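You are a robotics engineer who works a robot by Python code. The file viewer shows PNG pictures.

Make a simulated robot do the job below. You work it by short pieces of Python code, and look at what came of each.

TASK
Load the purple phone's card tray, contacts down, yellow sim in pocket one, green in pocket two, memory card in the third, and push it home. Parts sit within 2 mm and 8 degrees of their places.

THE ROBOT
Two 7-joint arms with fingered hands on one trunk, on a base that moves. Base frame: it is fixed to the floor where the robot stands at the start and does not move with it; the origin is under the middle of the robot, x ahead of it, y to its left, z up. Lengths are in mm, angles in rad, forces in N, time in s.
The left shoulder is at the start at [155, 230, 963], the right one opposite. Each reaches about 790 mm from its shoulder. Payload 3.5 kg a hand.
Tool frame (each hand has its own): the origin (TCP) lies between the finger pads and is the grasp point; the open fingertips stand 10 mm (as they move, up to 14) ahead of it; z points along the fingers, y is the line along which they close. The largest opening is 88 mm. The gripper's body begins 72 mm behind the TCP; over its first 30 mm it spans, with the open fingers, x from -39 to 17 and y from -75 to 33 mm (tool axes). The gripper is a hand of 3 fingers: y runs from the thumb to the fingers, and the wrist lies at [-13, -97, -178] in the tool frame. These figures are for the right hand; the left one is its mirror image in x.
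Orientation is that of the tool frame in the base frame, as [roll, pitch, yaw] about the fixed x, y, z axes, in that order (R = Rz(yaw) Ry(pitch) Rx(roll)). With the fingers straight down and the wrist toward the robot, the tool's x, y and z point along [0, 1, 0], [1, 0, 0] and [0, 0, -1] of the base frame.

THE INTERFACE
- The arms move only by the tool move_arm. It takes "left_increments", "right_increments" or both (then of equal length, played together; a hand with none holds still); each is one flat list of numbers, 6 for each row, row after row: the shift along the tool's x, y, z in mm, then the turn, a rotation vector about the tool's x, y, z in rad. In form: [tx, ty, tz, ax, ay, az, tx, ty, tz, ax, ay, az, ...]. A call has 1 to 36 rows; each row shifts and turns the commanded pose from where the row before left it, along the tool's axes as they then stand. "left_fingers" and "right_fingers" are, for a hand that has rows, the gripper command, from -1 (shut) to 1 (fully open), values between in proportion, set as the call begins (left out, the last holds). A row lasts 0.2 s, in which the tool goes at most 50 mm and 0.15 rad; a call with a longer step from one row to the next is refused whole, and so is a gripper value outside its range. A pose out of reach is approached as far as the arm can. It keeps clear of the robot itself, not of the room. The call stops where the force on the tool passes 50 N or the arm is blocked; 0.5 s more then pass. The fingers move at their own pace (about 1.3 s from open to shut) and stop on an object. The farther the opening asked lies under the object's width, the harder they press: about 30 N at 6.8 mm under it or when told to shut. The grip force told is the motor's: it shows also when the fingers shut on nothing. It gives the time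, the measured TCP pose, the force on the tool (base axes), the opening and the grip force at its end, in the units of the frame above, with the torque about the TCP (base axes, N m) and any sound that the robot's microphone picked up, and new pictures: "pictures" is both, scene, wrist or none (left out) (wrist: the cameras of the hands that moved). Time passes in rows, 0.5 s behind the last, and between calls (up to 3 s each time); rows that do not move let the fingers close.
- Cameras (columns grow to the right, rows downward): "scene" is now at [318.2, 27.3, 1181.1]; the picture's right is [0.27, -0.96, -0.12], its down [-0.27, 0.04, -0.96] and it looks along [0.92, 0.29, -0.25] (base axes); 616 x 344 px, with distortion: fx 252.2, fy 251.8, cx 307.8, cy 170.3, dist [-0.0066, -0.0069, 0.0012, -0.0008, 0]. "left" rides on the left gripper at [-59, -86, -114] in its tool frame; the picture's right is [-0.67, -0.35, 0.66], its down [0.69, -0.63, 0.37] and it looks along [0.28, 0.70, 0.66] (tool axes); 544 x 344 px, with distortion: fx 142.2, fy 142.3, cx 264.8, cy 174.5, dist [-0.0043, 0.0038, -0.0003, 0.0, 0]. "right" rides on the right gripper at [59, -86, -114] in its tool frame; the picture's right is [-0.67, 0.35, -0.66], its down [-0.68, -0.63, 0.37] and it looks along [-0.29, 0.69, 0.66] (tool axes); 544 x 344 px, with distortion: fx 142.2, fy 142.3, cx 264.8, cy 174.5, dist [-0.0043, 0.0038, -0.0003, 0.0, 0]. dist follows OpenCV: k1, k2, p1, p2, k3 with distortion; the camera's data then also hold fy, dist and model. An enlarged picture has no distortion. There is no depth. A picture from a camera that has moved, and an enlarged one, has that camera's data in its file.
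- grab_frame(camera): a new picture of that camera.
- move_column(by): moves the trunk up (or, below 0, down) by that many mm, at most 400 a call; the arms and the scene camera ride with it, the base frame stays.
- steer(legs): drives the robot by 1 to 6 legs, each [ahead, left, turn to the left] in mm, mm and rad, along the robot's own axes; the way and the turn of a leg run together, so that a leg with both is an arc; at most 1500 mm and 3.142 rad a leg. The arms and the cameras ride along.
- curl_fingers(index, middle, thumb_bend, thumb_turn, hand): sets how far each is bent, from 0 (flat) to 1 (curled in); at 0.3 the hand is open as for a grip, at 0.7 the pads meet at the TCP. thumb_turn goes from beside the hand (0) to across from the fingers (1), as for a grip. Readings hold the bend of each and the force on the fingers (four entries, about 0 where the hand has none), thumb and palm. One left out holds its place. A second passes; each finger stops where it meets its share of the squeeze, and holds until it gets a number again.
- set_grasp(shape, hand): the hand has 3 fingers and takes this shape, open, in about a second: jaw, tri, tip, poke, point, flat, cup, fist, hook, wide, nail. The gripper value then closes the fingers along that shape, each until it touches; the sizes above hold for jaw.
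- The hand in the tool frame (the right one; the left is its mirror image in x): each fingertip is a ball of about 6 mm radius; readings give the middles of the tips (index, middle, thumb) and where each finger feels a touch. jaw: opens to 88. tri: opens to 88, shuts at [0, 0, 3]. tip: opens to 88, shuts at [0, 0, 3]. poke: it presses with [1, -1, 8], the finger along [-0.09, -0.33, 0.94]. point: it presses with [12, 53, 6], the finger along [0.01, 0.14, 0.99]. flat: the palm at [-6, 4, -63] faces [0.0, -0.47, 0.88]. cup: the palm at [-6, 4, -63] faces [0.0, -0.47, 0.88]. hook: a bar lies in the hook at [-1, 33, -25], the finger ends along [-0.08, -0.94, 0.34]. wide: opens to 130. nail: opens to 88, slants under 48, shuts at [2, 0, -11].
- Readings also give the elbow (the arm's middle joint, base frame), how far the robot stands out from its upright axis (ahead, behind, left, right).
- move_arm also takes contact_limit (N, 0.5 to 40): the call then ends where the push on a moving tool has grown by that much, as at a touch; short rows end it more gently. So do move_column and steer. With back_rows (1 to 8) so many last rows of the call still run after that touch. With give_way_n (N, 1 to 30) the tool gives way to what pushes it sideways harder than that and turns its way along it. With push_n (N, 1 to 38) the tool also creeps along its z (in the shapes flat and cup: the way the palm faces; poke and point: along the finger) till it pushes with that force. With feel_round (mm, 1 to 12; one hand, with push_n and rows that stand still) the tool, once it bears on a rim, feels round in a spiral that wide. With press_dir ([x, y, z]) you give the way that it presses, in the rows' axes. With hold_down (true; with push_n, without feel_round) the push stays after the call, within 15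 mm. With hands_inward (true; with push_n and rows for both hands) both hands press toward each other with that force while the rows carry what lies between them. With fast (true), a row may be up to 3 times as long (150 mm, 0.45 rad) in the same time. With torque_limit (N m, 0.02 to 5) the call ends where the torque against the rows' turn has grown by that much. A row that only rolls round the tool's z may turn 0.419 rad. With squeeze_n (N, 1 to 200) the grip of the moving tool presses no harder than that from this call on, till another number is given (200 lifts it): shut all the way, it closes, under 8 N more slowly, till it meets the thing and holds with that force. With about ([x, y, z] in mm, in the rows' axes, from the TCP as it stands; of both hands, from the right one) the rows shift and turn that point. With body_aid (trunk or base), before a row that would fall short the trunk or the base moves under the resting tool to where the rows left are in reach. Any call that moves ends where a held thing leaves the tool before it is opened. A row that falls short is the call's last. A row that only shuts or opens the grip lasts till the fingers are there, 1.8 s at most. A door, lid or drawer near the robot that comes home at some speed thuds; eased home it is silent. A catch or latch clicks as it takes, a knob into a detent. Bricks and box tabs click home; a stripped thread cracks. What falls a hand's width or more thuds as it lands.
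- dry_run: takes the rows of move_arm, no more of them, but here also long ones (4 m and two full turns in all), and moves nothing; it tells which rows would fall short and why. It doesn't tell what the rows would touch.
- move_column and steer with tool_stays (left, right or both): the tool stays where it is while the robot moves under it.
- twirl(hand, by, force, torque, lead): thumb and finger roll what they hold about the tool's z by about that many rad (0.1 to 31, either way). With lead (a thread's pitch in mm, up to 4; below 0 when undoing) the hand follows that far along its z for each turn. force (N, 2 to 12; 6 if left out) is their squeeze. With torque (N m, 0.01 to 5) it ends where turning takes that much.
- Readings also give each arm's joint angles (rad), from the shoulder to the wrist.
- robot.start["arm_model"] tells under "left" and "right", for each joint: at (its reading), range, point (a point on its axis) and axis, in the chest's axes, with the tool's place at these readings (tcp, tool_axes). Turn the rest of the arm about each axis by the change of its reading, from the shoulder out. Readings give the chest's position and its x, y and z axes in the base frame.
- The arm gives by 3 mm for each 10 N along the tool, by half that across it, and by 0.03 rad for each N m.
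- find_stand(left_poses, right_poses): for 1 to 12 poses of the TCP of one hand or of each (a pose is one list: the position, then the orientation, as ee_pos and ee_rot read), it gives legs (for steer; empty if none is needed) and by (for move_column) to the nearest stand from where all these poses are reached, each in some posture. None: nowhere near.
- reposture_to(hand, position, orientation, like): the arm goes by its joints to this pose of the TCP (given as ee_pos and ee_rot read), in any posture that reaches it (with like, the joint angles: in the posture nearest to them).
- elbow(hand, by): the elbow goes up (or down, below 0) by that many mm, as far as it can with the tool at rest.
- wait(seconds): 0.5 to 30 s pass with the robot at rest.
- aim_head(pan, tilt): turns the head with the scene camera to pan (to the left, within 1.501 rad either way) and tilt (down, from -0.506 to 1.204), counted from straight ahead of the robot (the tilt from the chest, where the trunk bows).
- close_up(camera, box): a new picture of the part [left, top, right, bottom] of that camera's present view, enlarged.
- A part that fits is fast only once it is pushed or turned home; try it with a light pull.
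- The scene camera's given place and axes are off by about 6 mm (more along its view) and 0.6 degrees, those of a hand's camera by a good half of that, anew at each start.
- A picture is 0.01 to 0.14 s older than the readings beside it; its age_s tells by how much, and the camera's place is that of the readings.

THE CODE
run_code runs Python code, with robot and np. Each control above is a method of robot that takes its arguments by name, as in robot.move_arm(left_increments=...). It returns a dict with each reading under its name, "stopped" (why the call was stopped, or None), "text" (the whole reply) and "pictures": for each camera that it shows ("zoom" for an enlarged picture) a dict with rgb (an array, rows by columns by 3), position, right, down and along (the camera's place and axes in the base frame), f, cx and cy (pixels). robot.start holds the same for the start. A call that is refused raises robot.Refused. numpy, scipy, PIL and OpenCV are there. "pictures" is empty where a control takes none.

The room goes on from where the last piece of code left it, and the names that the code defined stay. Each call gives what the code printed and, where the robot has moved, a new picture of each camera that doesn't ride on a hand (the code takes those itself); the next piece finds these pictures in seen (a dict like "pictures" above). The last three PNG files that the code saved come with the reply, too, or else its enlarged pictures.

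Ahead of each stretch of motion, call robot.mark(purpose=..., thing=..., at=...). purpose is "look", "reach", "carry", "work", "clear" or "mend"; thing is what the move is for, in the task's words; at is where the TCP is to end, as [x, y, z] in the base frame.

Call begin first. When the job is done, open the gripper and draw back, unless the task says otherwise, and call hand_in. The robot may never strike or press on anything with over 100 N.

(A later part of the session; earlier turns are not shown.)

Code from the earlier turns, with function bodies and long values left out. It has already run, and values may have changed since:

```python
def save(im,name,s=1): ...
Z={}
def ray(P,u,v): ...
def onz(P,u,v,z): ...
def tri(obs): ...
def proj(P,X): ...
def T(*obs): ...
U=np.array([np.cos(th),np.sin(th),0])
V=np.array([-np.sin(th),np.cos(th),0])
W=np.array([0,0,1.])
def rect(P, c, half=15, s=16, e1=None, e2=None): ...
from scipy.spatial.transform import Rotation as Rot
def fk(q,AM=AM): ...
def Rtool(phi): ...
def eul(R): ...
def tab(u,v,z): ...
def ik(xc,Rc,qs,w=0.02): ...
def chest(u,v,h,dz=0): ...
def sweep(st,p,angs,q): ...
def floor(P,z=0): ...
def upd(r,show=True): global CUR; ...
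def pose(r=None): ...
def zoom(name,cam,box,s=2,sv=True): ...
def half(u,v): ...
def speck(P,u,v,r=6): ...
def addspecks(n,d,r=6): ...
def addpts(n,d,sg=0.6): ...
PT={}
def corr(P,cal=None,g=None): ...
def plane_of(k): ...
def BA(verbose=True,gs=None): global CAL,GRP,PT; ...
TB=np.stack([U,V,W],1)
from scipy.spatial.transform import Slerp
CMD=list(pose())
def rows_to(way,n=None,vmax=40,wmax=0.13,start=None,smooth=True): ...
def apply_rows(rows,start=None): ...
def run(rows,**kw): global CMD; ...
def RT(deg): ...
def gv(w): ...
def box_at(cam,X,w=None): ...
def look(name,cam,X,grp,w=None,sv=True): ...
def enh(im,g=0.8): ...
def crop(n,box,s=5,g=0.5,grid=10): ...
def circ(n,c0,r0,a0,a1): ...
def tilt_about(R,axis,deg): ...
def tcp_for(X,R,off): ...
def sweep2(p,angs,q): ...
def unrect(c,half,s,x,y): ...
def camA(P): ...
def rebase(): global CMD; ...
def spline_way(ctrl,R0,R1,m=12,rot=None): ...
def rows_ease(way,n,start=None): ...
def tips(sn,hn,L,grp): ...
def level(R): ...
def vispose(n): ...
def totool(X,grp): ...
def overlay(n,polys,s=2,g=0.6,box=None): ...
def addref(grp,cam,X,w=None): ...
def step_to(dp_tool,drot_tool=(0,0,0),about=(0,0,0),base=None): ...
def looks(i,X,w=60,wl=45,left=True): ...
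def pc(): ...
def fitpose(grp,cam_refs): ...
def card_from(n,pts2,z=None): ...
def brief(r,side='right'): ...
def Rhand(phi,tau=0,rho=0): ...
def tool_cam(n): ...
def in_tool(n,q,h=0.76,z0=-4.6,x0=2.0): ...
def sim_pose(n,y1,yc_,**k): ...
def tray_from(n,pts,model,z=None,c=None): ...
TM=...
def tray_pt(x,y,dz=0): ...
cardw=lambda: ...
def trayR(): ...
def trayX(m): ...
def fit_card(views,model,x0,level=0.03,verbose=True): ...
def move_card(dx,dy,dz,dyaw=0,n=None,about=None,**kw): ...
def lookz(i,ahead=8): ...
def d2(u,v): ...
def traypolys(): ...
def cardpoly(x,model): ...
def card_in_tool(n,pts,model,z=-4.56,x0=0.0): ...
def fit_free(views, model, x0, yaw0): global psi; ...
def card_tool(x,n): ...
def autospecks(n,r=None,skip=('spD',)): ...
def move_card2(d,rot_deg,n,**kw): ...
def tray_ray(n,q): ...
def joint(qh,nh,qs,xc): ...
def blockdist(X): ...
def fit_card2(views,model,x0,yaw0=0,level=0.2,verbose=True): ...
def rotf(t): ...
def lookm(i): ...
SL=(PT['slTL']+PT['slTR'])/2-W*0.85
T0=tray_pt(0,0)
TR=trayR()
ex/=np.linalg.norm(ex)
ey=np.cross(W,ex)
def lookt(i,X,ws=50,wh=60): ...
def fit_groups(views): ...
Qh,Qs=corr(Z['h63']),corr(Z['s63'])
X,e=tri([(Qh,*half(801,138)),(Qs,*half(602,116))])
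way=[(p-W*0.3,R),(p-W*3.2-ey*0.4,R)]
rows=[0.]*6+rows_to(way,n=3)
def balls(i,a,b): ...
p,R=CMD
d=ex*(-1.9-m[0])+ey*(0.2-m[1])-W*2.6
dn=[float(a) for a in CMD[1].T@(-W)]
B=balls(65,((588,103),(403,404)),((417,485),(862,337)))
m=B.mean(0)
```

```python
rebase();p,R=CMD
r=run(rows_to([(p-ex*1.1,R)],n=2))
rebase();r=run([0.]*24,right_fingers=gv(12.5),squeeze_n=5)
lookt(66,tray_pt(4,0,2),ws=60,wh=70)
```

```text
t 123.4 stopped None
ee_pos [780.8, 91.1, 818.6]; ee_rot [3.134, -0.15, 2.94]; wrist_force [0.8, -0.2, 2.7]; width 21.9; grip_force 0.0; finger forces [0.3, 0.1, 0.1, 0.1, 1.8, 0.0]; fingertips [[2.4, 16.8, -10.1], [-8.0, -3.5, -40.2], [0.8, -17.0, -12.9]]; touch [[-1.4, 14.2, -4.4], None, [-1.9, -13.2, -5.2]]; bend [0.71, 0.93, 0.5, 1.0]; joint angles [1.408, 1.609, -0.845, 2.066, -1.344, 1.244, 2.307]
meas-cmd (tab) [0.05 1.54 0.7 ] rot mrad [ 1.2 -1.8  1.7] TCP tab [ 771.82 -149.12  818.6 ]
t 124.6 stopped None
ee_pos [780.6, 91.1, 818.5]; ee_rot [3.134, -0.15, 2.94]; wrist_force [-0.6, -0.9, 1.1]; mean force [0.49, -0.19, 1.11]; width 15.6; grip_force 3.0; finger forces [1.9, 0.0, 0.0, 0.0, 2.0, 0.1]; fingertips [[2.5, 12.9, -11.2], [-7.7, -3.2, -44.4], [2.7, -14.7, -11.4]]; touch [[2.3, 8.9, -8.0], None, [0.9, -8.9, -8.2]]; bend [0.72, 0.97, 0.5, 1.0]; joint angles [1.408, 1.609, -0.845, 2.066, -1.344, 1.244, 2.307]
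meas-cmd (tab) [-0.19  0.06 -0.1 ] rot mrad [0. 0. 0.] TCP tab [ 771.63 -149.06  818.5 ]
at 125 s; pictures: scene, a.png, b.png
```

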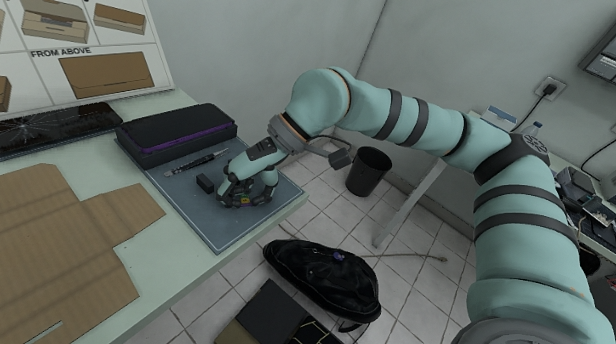

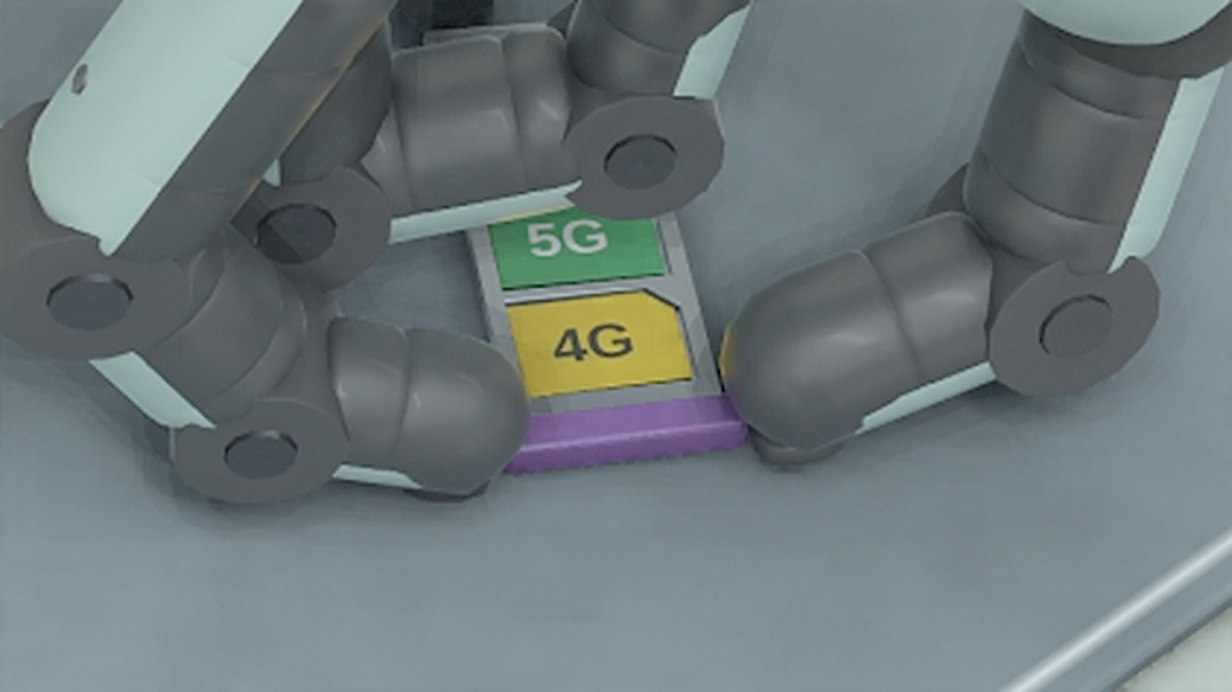

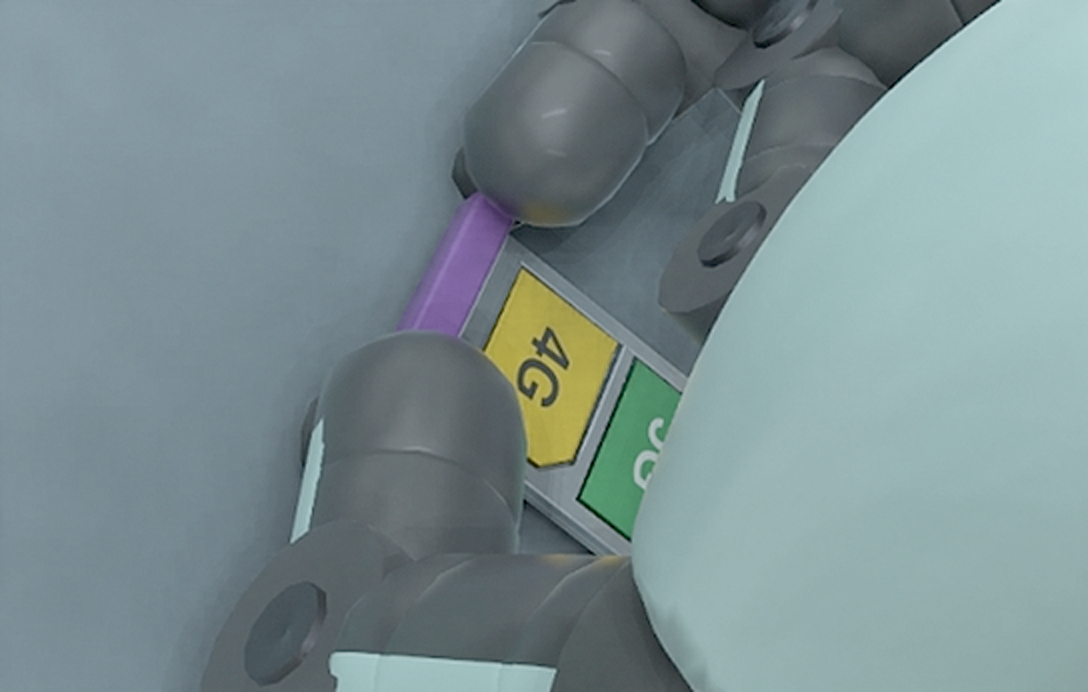

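```python
rebase();p,R=CMD
robot.mark(purpose='carry',thing='card tray',at=[float(a) for a in SL-U*45-W*3.5])
rows=[]
for d in (1.0,1.5,2.0,1.5): rows+=[*map(float,R.T@(W*d-ex*0.15*d)),0.,0.,0.]
r=run(rows)
lookt(67,tray_pt(8,0,6),ws=60,wh=70)
```

```text
t 125.7 stopped None
ee_pos [780.1, 91.4, 823.6]; ee_rot [3.134, -0.15, 2.94]; wrist_force [0.8, 0.9, 0.5]; width 14.8; grip_force 2.7; finger forces [2.0, 0.0, 0.1, 0.0, 2.2, 0.0]; fingertips [[2.5, 12.9, -11.2], [-7.1, -2.4, -45.2], [1.2, -12.8, -12.1]]; touch [[1.0, 9.5, -6.1], None, [0.1, -8.9, -5.9]]; bend [0.72, 0.98, 0.5, 1.0]; joint angles [1.417, 1.614, -0.838, 2.068, -1.339, 1.258, 2.309]
meas-cmd (tab) [ 0.4  0.  -0.9] rot mrad [0. 0. 0.] TCP tab [ 771.25 -148.62  823.6 ]
at 126 s; pictures: scene, a.png, b.png
```

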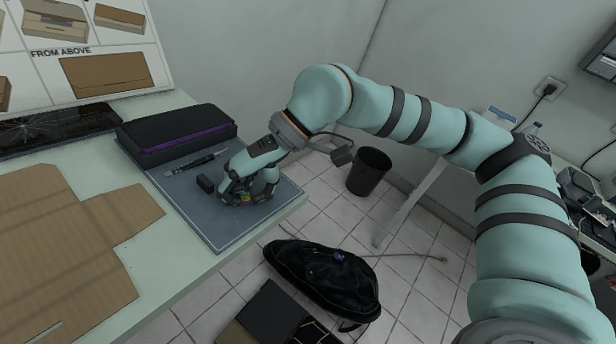

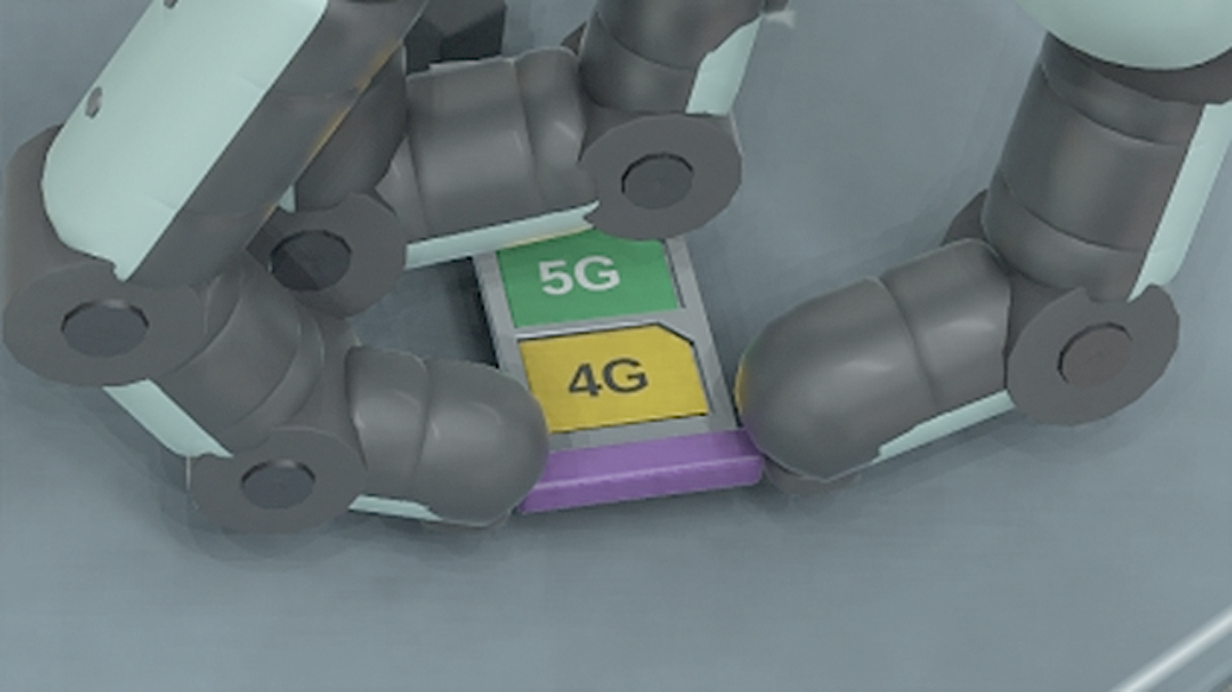

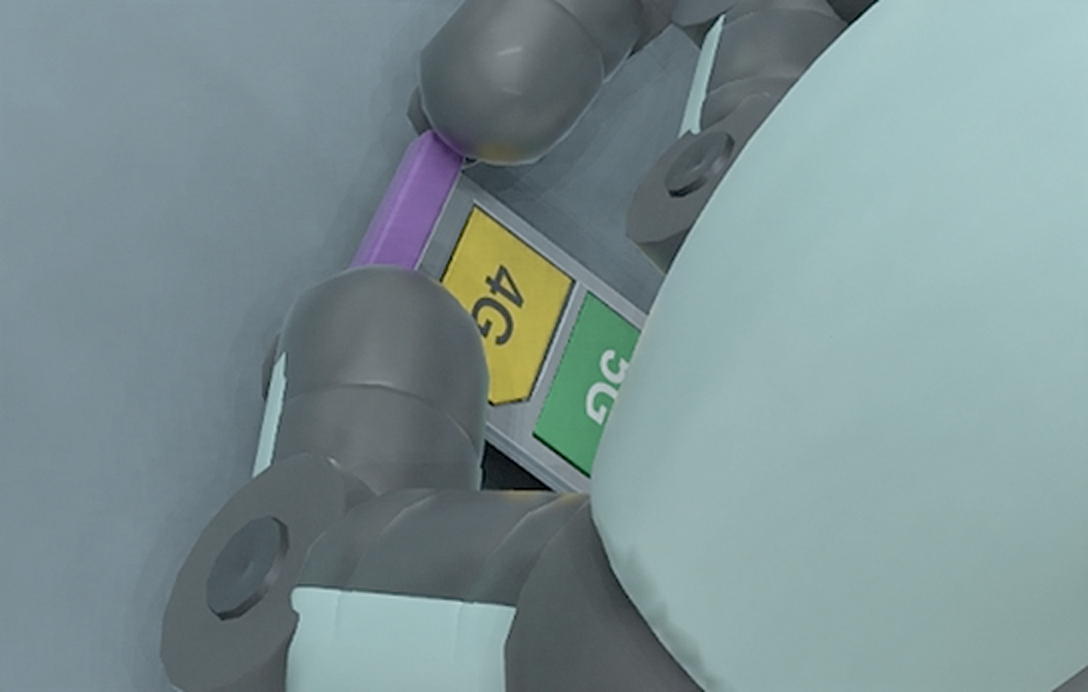

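```python
TRAY={k:tuple(np.r_[v,0][:3]) for k,v in TM.items()}
addref('S67','scene',PT['spF'],w=50);addref('S67','scene',PT['spG'],w=50);addref('S67','scene',PT['spB'],w=50);addref('R67','right',PT['spF'],w=60);addref('R67','right',PT['spG'],w=60)
x=fit_card2({'s67':({}, {'FL':(430,64),'b2NL':(515,329),'b2NR':(683,307),'b1FL':(517,336),'b1NR':(712,415),'cbNL':(522,513),'cbNR':(760,482)}),'h67':({}, {'cNL':(429,129),'b1NL':(473,201),'b1FL':(575,281),'b2NL':(587,289),'b2NR':(531,435)})},TRAY,[0,0,5])
def part_world(x): return tray_pt(0,0)+trayR()@x[:3],trayR()@Rot.from_rotvec(x[3:6]).as_matrix()
c,Rt=part_world(x);print('tray euler in table (roll,pitch,yaw)',Rot.from_matrix(TB.T@Rt).as_euler('xyz',degrees=True).round(1))
p,R=pose();print('origin in tool (read)',((c-p)@R).round(2),'vis',card_tool(x,'h67')[0].round(2))
save(overlay('s67',[([c+Rt@np.array(TRAY[k]) for k in ks_],(255,0,0)) for ks_ in (['LN','FL','FR','RN'],['cNL','cFL','cFR','cNR'],['b2NL','b2FL','b2c','b2d','b2NR'])],2),'a.png')
look('l67','left',c,'L67',w=120,sv=False);save(enh(Z['l67']['rgb'],0.6),'b.png',2)
```

```text
ref260 [('spF', 0.2, 2.3)]
ref261 [('spG', -0.1, 1.4)]
ref262 [('spB', -0.1, 0.9)]
ref263 [('spF', -12.7, -5.0)]
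ref264 [('spG', -16.1, -10.5)]
card in tray [-0.69  0.39  5.3 ] deg [-0.6 -1.5  0.6] sd [0.15 0.1  0.19] [0.3 0.2 0.1]
{('s67', 'card', 'FL'): [-1.1, 0.2], ('s67', 'card', 'b2NL'): [-1.6, -1.5], ('s67', 'card', 'b2NR'): [2.5, -0.1], ('s67', 'card', 'b1FL'): [-1.5, -0.4], ('s67', 'card', 'b1NR'): [3.3, -3.0], ('s67', 'card', 'cbNL'): [-2.7, 3.5], ('s67', 'card', 'cbNR'): [0.5, 1.8], ('h67', 'card', 'cNL'): [0.4, -3.6], ('h67', 'card', 'b1NL'): [-0.8, 1.2], ('h67', 'card', 'b1FL'): [2.4, 1.2], ('h67', 'card', 'b2NL'): [-1.0, -0.2], ('h67', 'card', 'b2NR'): [-0.6, 2.1]}
tray euler in table (roll,pitch,yaw) [ -0.6  -0.5 -28.4]
origin in tool (read) [-0.53 -0.49 -6.27] vis [-0.64 -0.05 -5.64]
at 126 s; pictures: a.png, b.png
```

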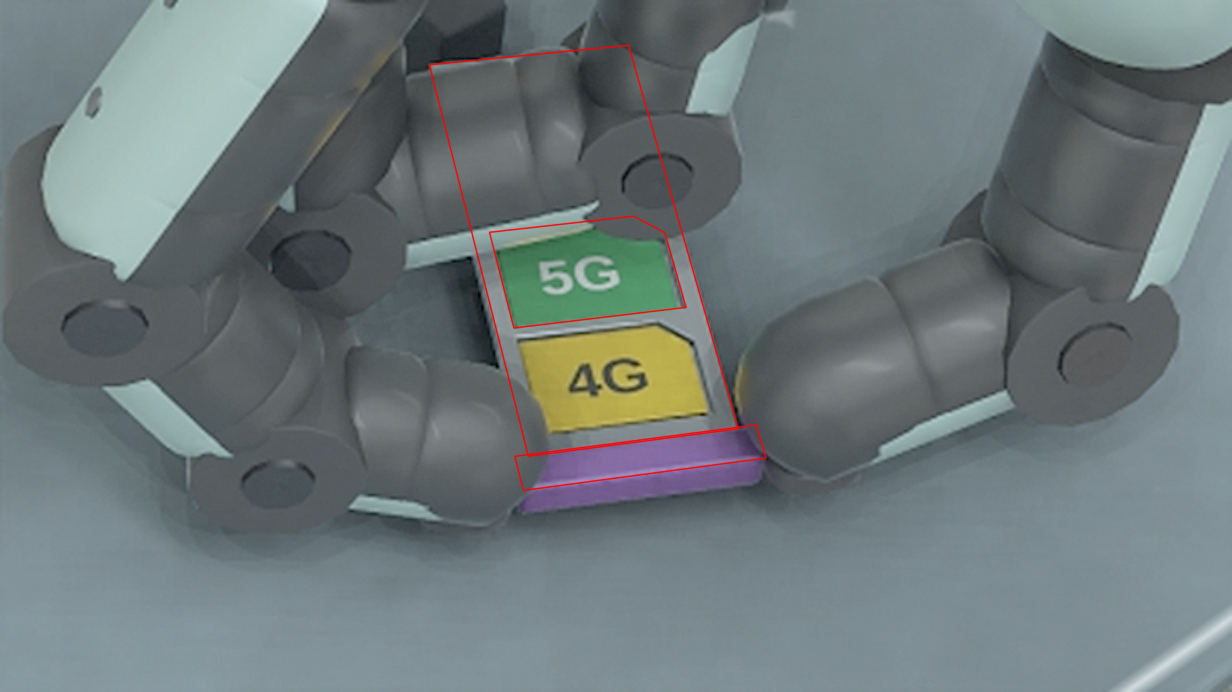

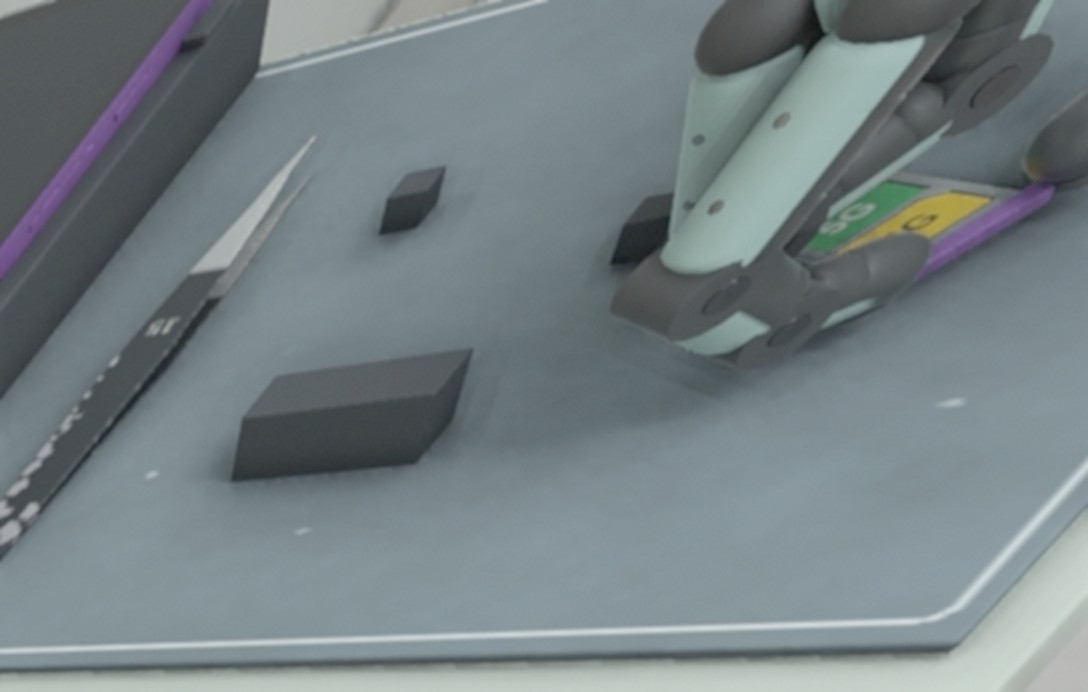

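```python
Qh,Qs,Ql=corr(Z['h67']),corr(Z['s67']),corr(Z['l67']);p,R=pose()
tt=lambda X:((X-p)@R)
for k,obs in {'midDIP':[(Qh,*half(699,162)),(Qs,*half(657,178)),(Ql,*half(995,88))],'idxDIP':[(Qs,*half(278,482)),(Ql,*half(790,332))],'idxPIP':[(Qs,*half(105,326)),(Ql,*half(724,294))],'thIP':[(Qh,*half(247,567)),(Qs,*half(1095,353))]}.items():
    X,e=tri(obs);print(k,tt(X).round(1),e)
o_,d_=ray(Qs,*half(312,257));o_=tt(o_);d_=d_@R;print('midPIP cap',[(o_+d_*(xx-o_[0])/d_[0]).round(1).tolist() for xx in (-2,0,2)])
TOOL_T=((c-p)@R,R.T@Rt)
caps=[((-7,1,-28),(-7,23,-23),6.5),((-7,23,-23),(-7,36,-62),7.5),((-7,1,-28),(-7,-3,-45),6.3),((2.5,13,-11),(3,26,-14),6.2),((3,26,-14),(5,41,-28),6.5),((5,41,-28),(10,36,-70),7.5),((0,30,-70),(-5,-40,-110),24)]
def clear(cam,X,pT,RT_):
    best=1e9
    for a,b,rad in caps:
        A=pT+RT_@np.array(a,float);B_=pT+RT_@np.array(b,float)
        P_=A+np.linspace(0,1,30)[:,None]*(B_-A);dv=(cam-X)/np.linalg.norm(cam-X)
        best=min(best,np.linalg.norm(np.cross(P_-X,dv),axis=1).min()-rad)
    return round(float(best),1)
Rw=TB@Rot.from_euler('z',-0.3,degrees=True).as_matrix();Rins=Rw@TOOL_T[1].T
for gap in (10,2):
    org=SL+W*0.65-Rw[:,0]*(39.5+gap);pT=org-Rins@TOOL_T[0]
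    for nm,cam in (('scene',Qs['position']),('left',Ql['position']),('left2',tab(800,120,1050)),('left3',tab(850,60,980))):
        print(gap,nm,[clear(cam,org+Rw@np.array(m,float),pT,Rins) for m in [(39.5,7.8,0),(39.5,-7.8,0),(39.5+gap,8,0),(39.5+gap,-8,0),(30,7.8,0),(22,6,0)]])
print('now',[clear(Qs['position'],c+Rt@np.array(m,float),p,R) for m in [(39.5,7.8,0),(39.5,-7.8,0),(20,0,0)]])
```

```text
midDIP [ -1.7  -0.4 -30.7] [0.0, 0.09, 0.09]
idxDIP [  7.1  26.7 -13.3] [0.03, 0.03]
idxPIP [  8.6  39.  -31.2] [0.37, 0.37]
thIP [  6.7 -32.6 -17.1] [0.04, 0.04]
midPIP cap [[-2.0, 23.5, -26.0], [0.0, 23.9, -27.7], [2.0, 24.3, -29.5]]
10 scene [-3.2, -0.8, -4.8, -0.9, -4.8, -2.4]
10 left [7.4, -2.1, 11.8, 1.8, 1.4, -4.8]
10 left2 [10.2, 2.3, 14.4, 5.8, 4.0, -2.5]
10 left3 [14.2, 8.2, 20.1, 13.1, 7.5, 0.8]
2 scene [-3.1, -1.3, -3.5, -0.0, -5.2, -2.1]
2 left [6.9, -2.6, 8.3, -1.5, 1.1, -5.1]
2 left2 [9.4, 1.3, 10.7, 2.4, 3.3, -3.0]
2 left3 [13.1, 6.7, 14.5, 7.9, 6.6, -0.0]
now [-1.6, -3.8, -1.8]
at 126 s; pictures: none, as the robot has not moved
```

```python
org=SL+W*0.65-Rw[:,0]*(39.5+8);end=org-Rins@TOOL_T[0];print('end',(end@TB).round(1))
rebase();p0,R0=CMD
ctrl=[p0,p0+W*24-U*3,p0+W*32+V*14,end-U*45+W*2,end-U*20,end]
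way=spline_way(ctrl,R0,Rins,m=24,rot=lambda t:Slerp([0,1],Rot.from_matrix([R0,Rins]))(np.clip((t-0.12)/0.65,0,1)).as_matrix())
tp_=np.array([TOOL_T[0]+TOOL_T[1]@np.array(m,float) for m in [(39.5,7.8,-1.3),(39.5,-7.8,-1.3),(20,7.8,-1.3),(20,-7.8,-1.3),(0,0,-2.3)]]+[[2,13,-4.5],[2,-13,-4.5],[-4,26,-7],[-4,45,-24],[-8,-33,-9],[-14,25,-17]])
def boxd(X,lo,hi): a=X@TB;return np.linalg.norm(np.maximum(0,np.maximum(np.array(lo)-a,a-np.array(hi))),axis=-1)
print([round(float(min(blockdist(p+tp_@R.T).min(),boxd(p+tp_@R.T,(811,-170,800),(818,-163,831)).min())),1) for p,R in way])
rows=rows_ease(way,16)
t_=robot.dry_run(right_increments=rows)['text'];print(t_[:200])
assert t_.startswith('every row')
robot.mark(purpose='carry',thing='card tray',at=[float(a) for a in end])
r=run(rows)
def looki(i):
    p,R=pose();c=p+R@TOOL_T[0];ax=R@TOOL_T[1][:,0]
    look(f's{i}','scene',c+ax*22,f'S{i}',w=70,sv=False);look(f'h{i}','right',c+ax*10,f'R{i}',w=60,sv=False);look(f'l{i}','left',SL-U*6,f'L{i}',w=45,sv=False)
    save(enh(Z[f's{i}']['rgb'],0.6),'a.png',2);save(enh(Z[f'h{i}']['rgb'],0.6),'b.png',2);save(enh(Z[f'l{i}']['rgb'],0.6),'c.png',2)
looki(68)
```

```text
end [ 871.8 -122.5  847.7]
[2.9, 7.0, 10.8, 14.6, 16.5, 18.3, 20.1, 21.1, 19.5, 17.1, 15.7, 15.8, 15.8, 15.3, 14.5, 14.3, 14.0, 13.6, 13.3, 13.2, 14.9, 17.8, 20.5, 23.6]
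rows 16 max step 13.1 0.063
every row is in reach
right fingertips at the last pose, as now bent (base frame): [[863.0, 159.0, 859.0], [881.0, 148.0, 891.0], [871.0, 134.0, 859.0]]
t 129.1 stopped None
ee_pos [866.6, 147.1, 846.9]; ee_rot [3.128, -0.159, -2.847]; wrist_force [-0.1, 0.5, -0.8]; width 14.7; grip_force 2.6; finger forces [2.2, 0.1, 0.0, 0.0, 2.2, 0.0]; fingertips [[2.5, 12.9, -11.2], [-7.1, -2.4, -45.2], [1.2, -12.8, -12.1]]; touch [[0.0, 10.0, -5.7], None, [0.3, -9.0, -6.0]]; bend [0.73, 0.98, 0.5, 1.0]; joint angles [1.772, 1.122, -1.042, 1.424, -1.497, 1.841, 1.593]
meas-cmd (tab) [-1.28  0.81 -0.82] rot mrad [-4.1  0.2  4. ] TCP tab [ 870.54 -121.66  846.9 ]
at 129 s; pictures: scene, a.png, b.png, c.png
```

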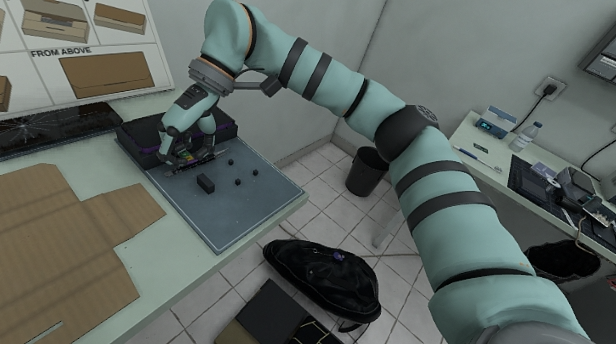

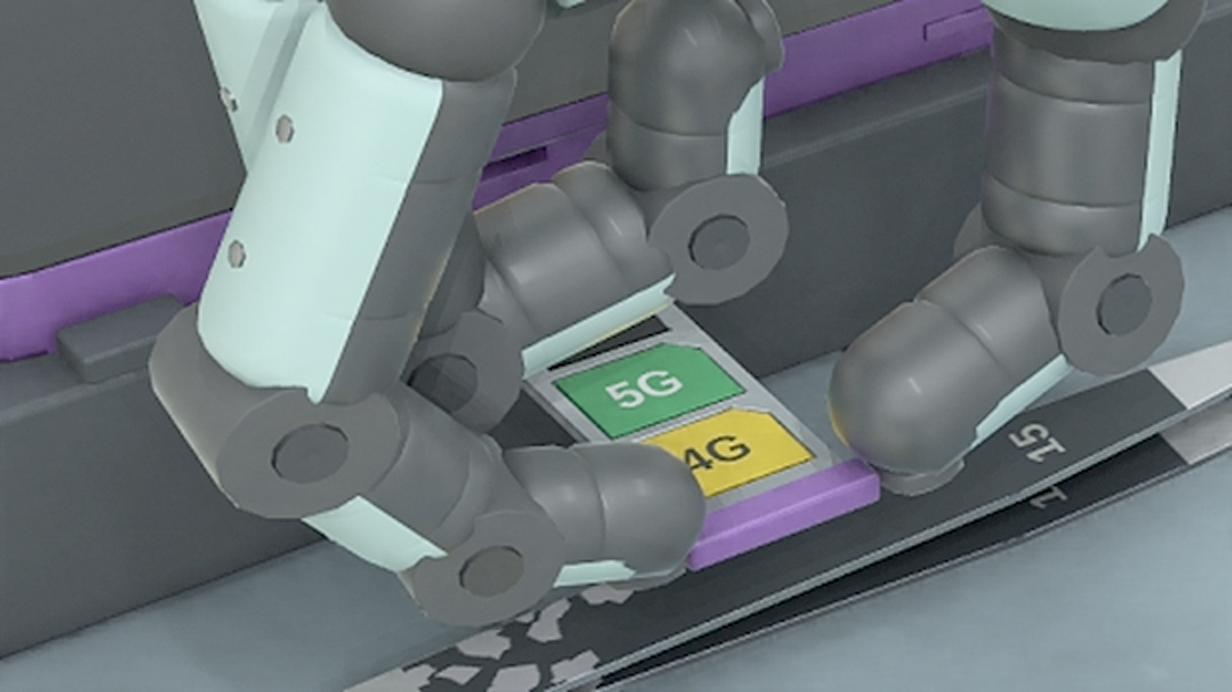

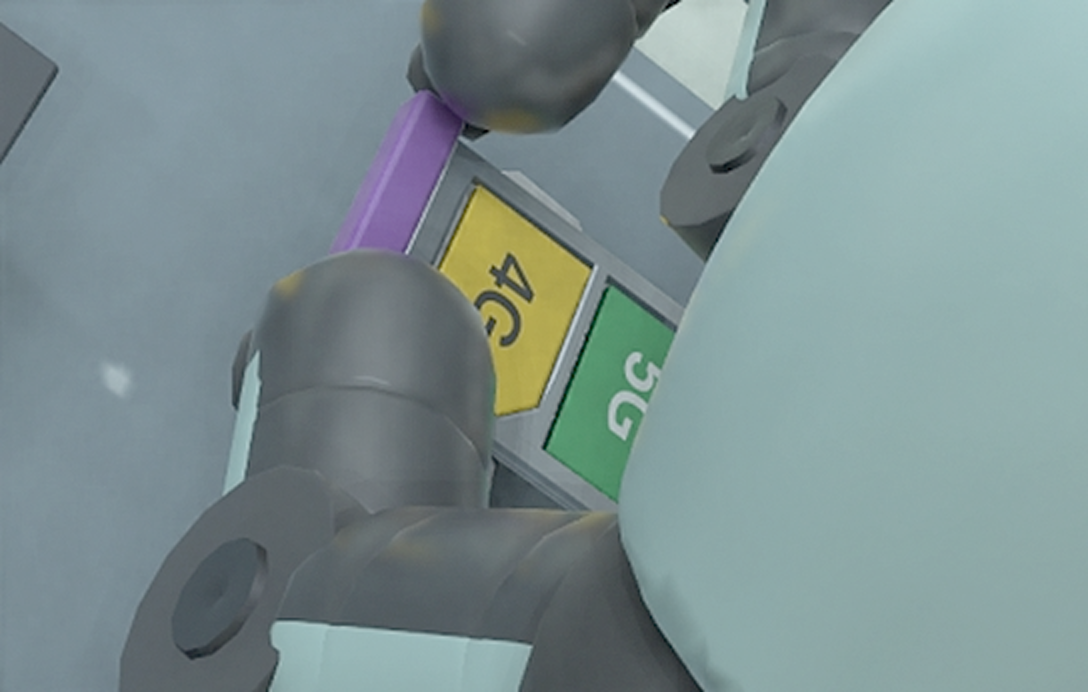

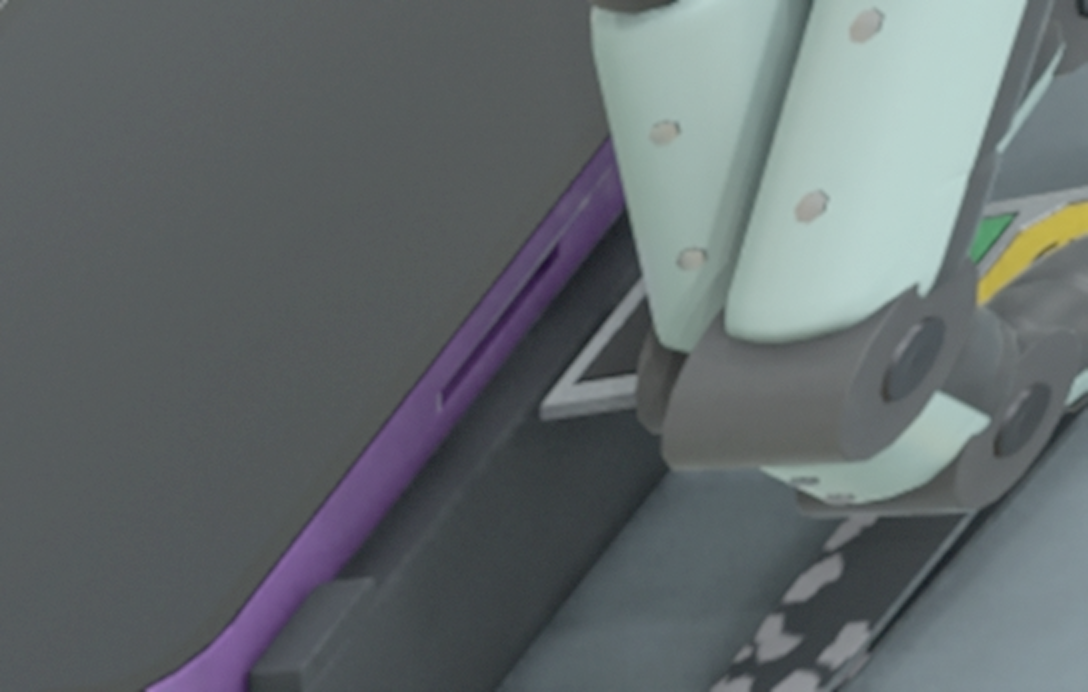

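```python
save(crop('s62p',(250,140,375,210),9,0.55),'a.png');save(crop('l68',(205,110,335,220),8,0.5),'b.png');save(crop('s68',(225,55,305,105),12,0.55),'c.png')
```

```text
at 129 s; pictures: a.png, b.png, c.png
```

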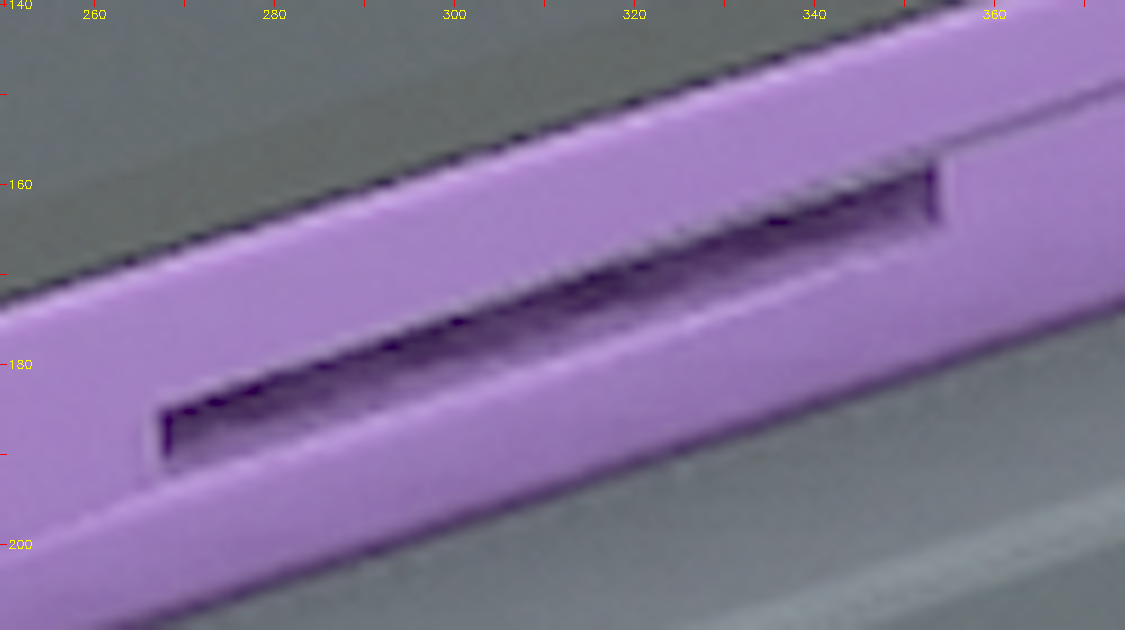

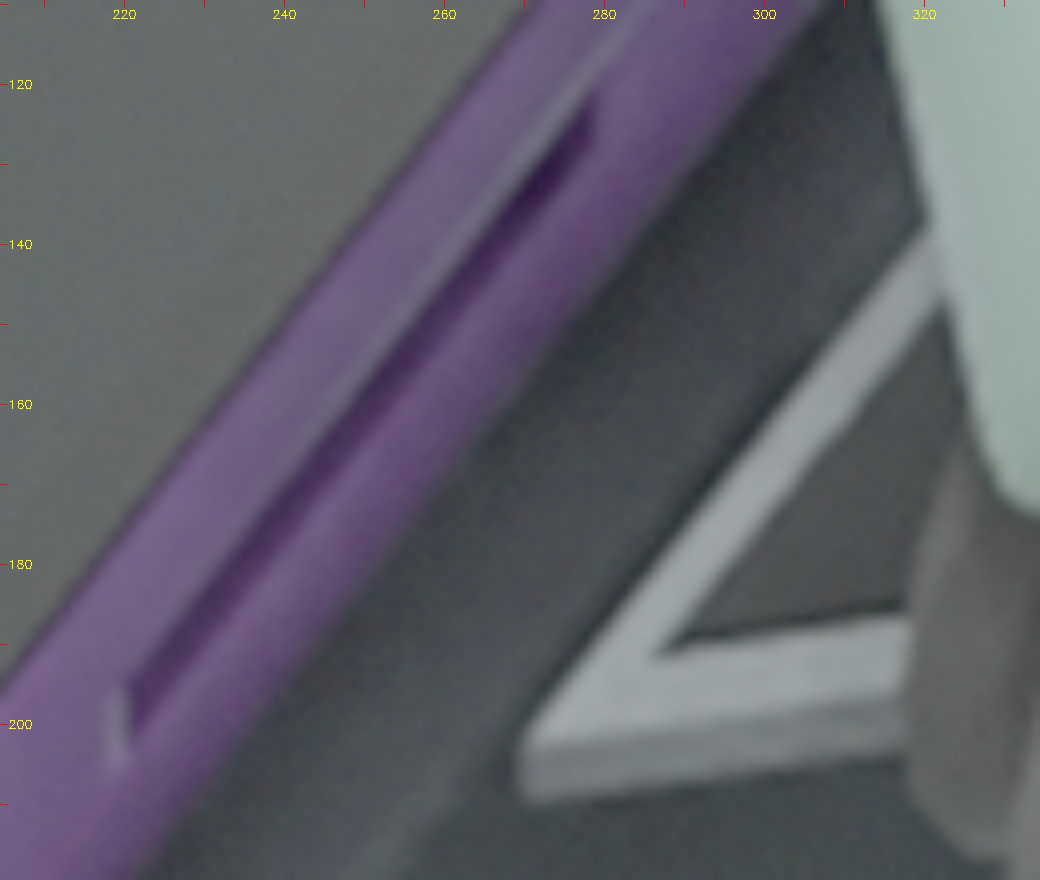

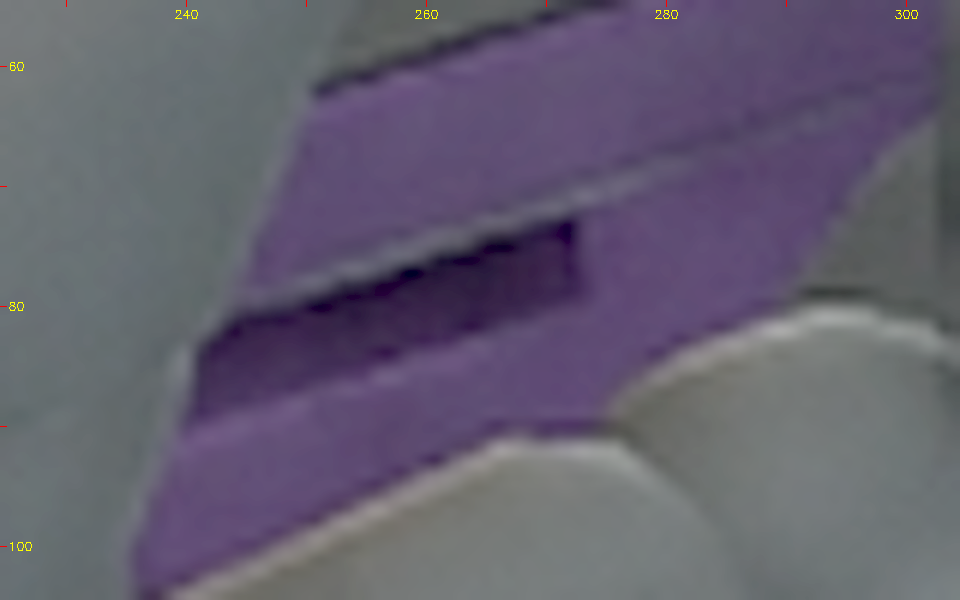

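```python
save(crop('s68',(255,140,455,295),6,0.6),'a.png');save(crop('h68',(155,35,355,260),5,0.6),'b.png');save(crop('l63',(250,130,320,195),12,0.55),'c.png')
```

```text
at 129 s; pictures: a.png, b.png, c.png
```

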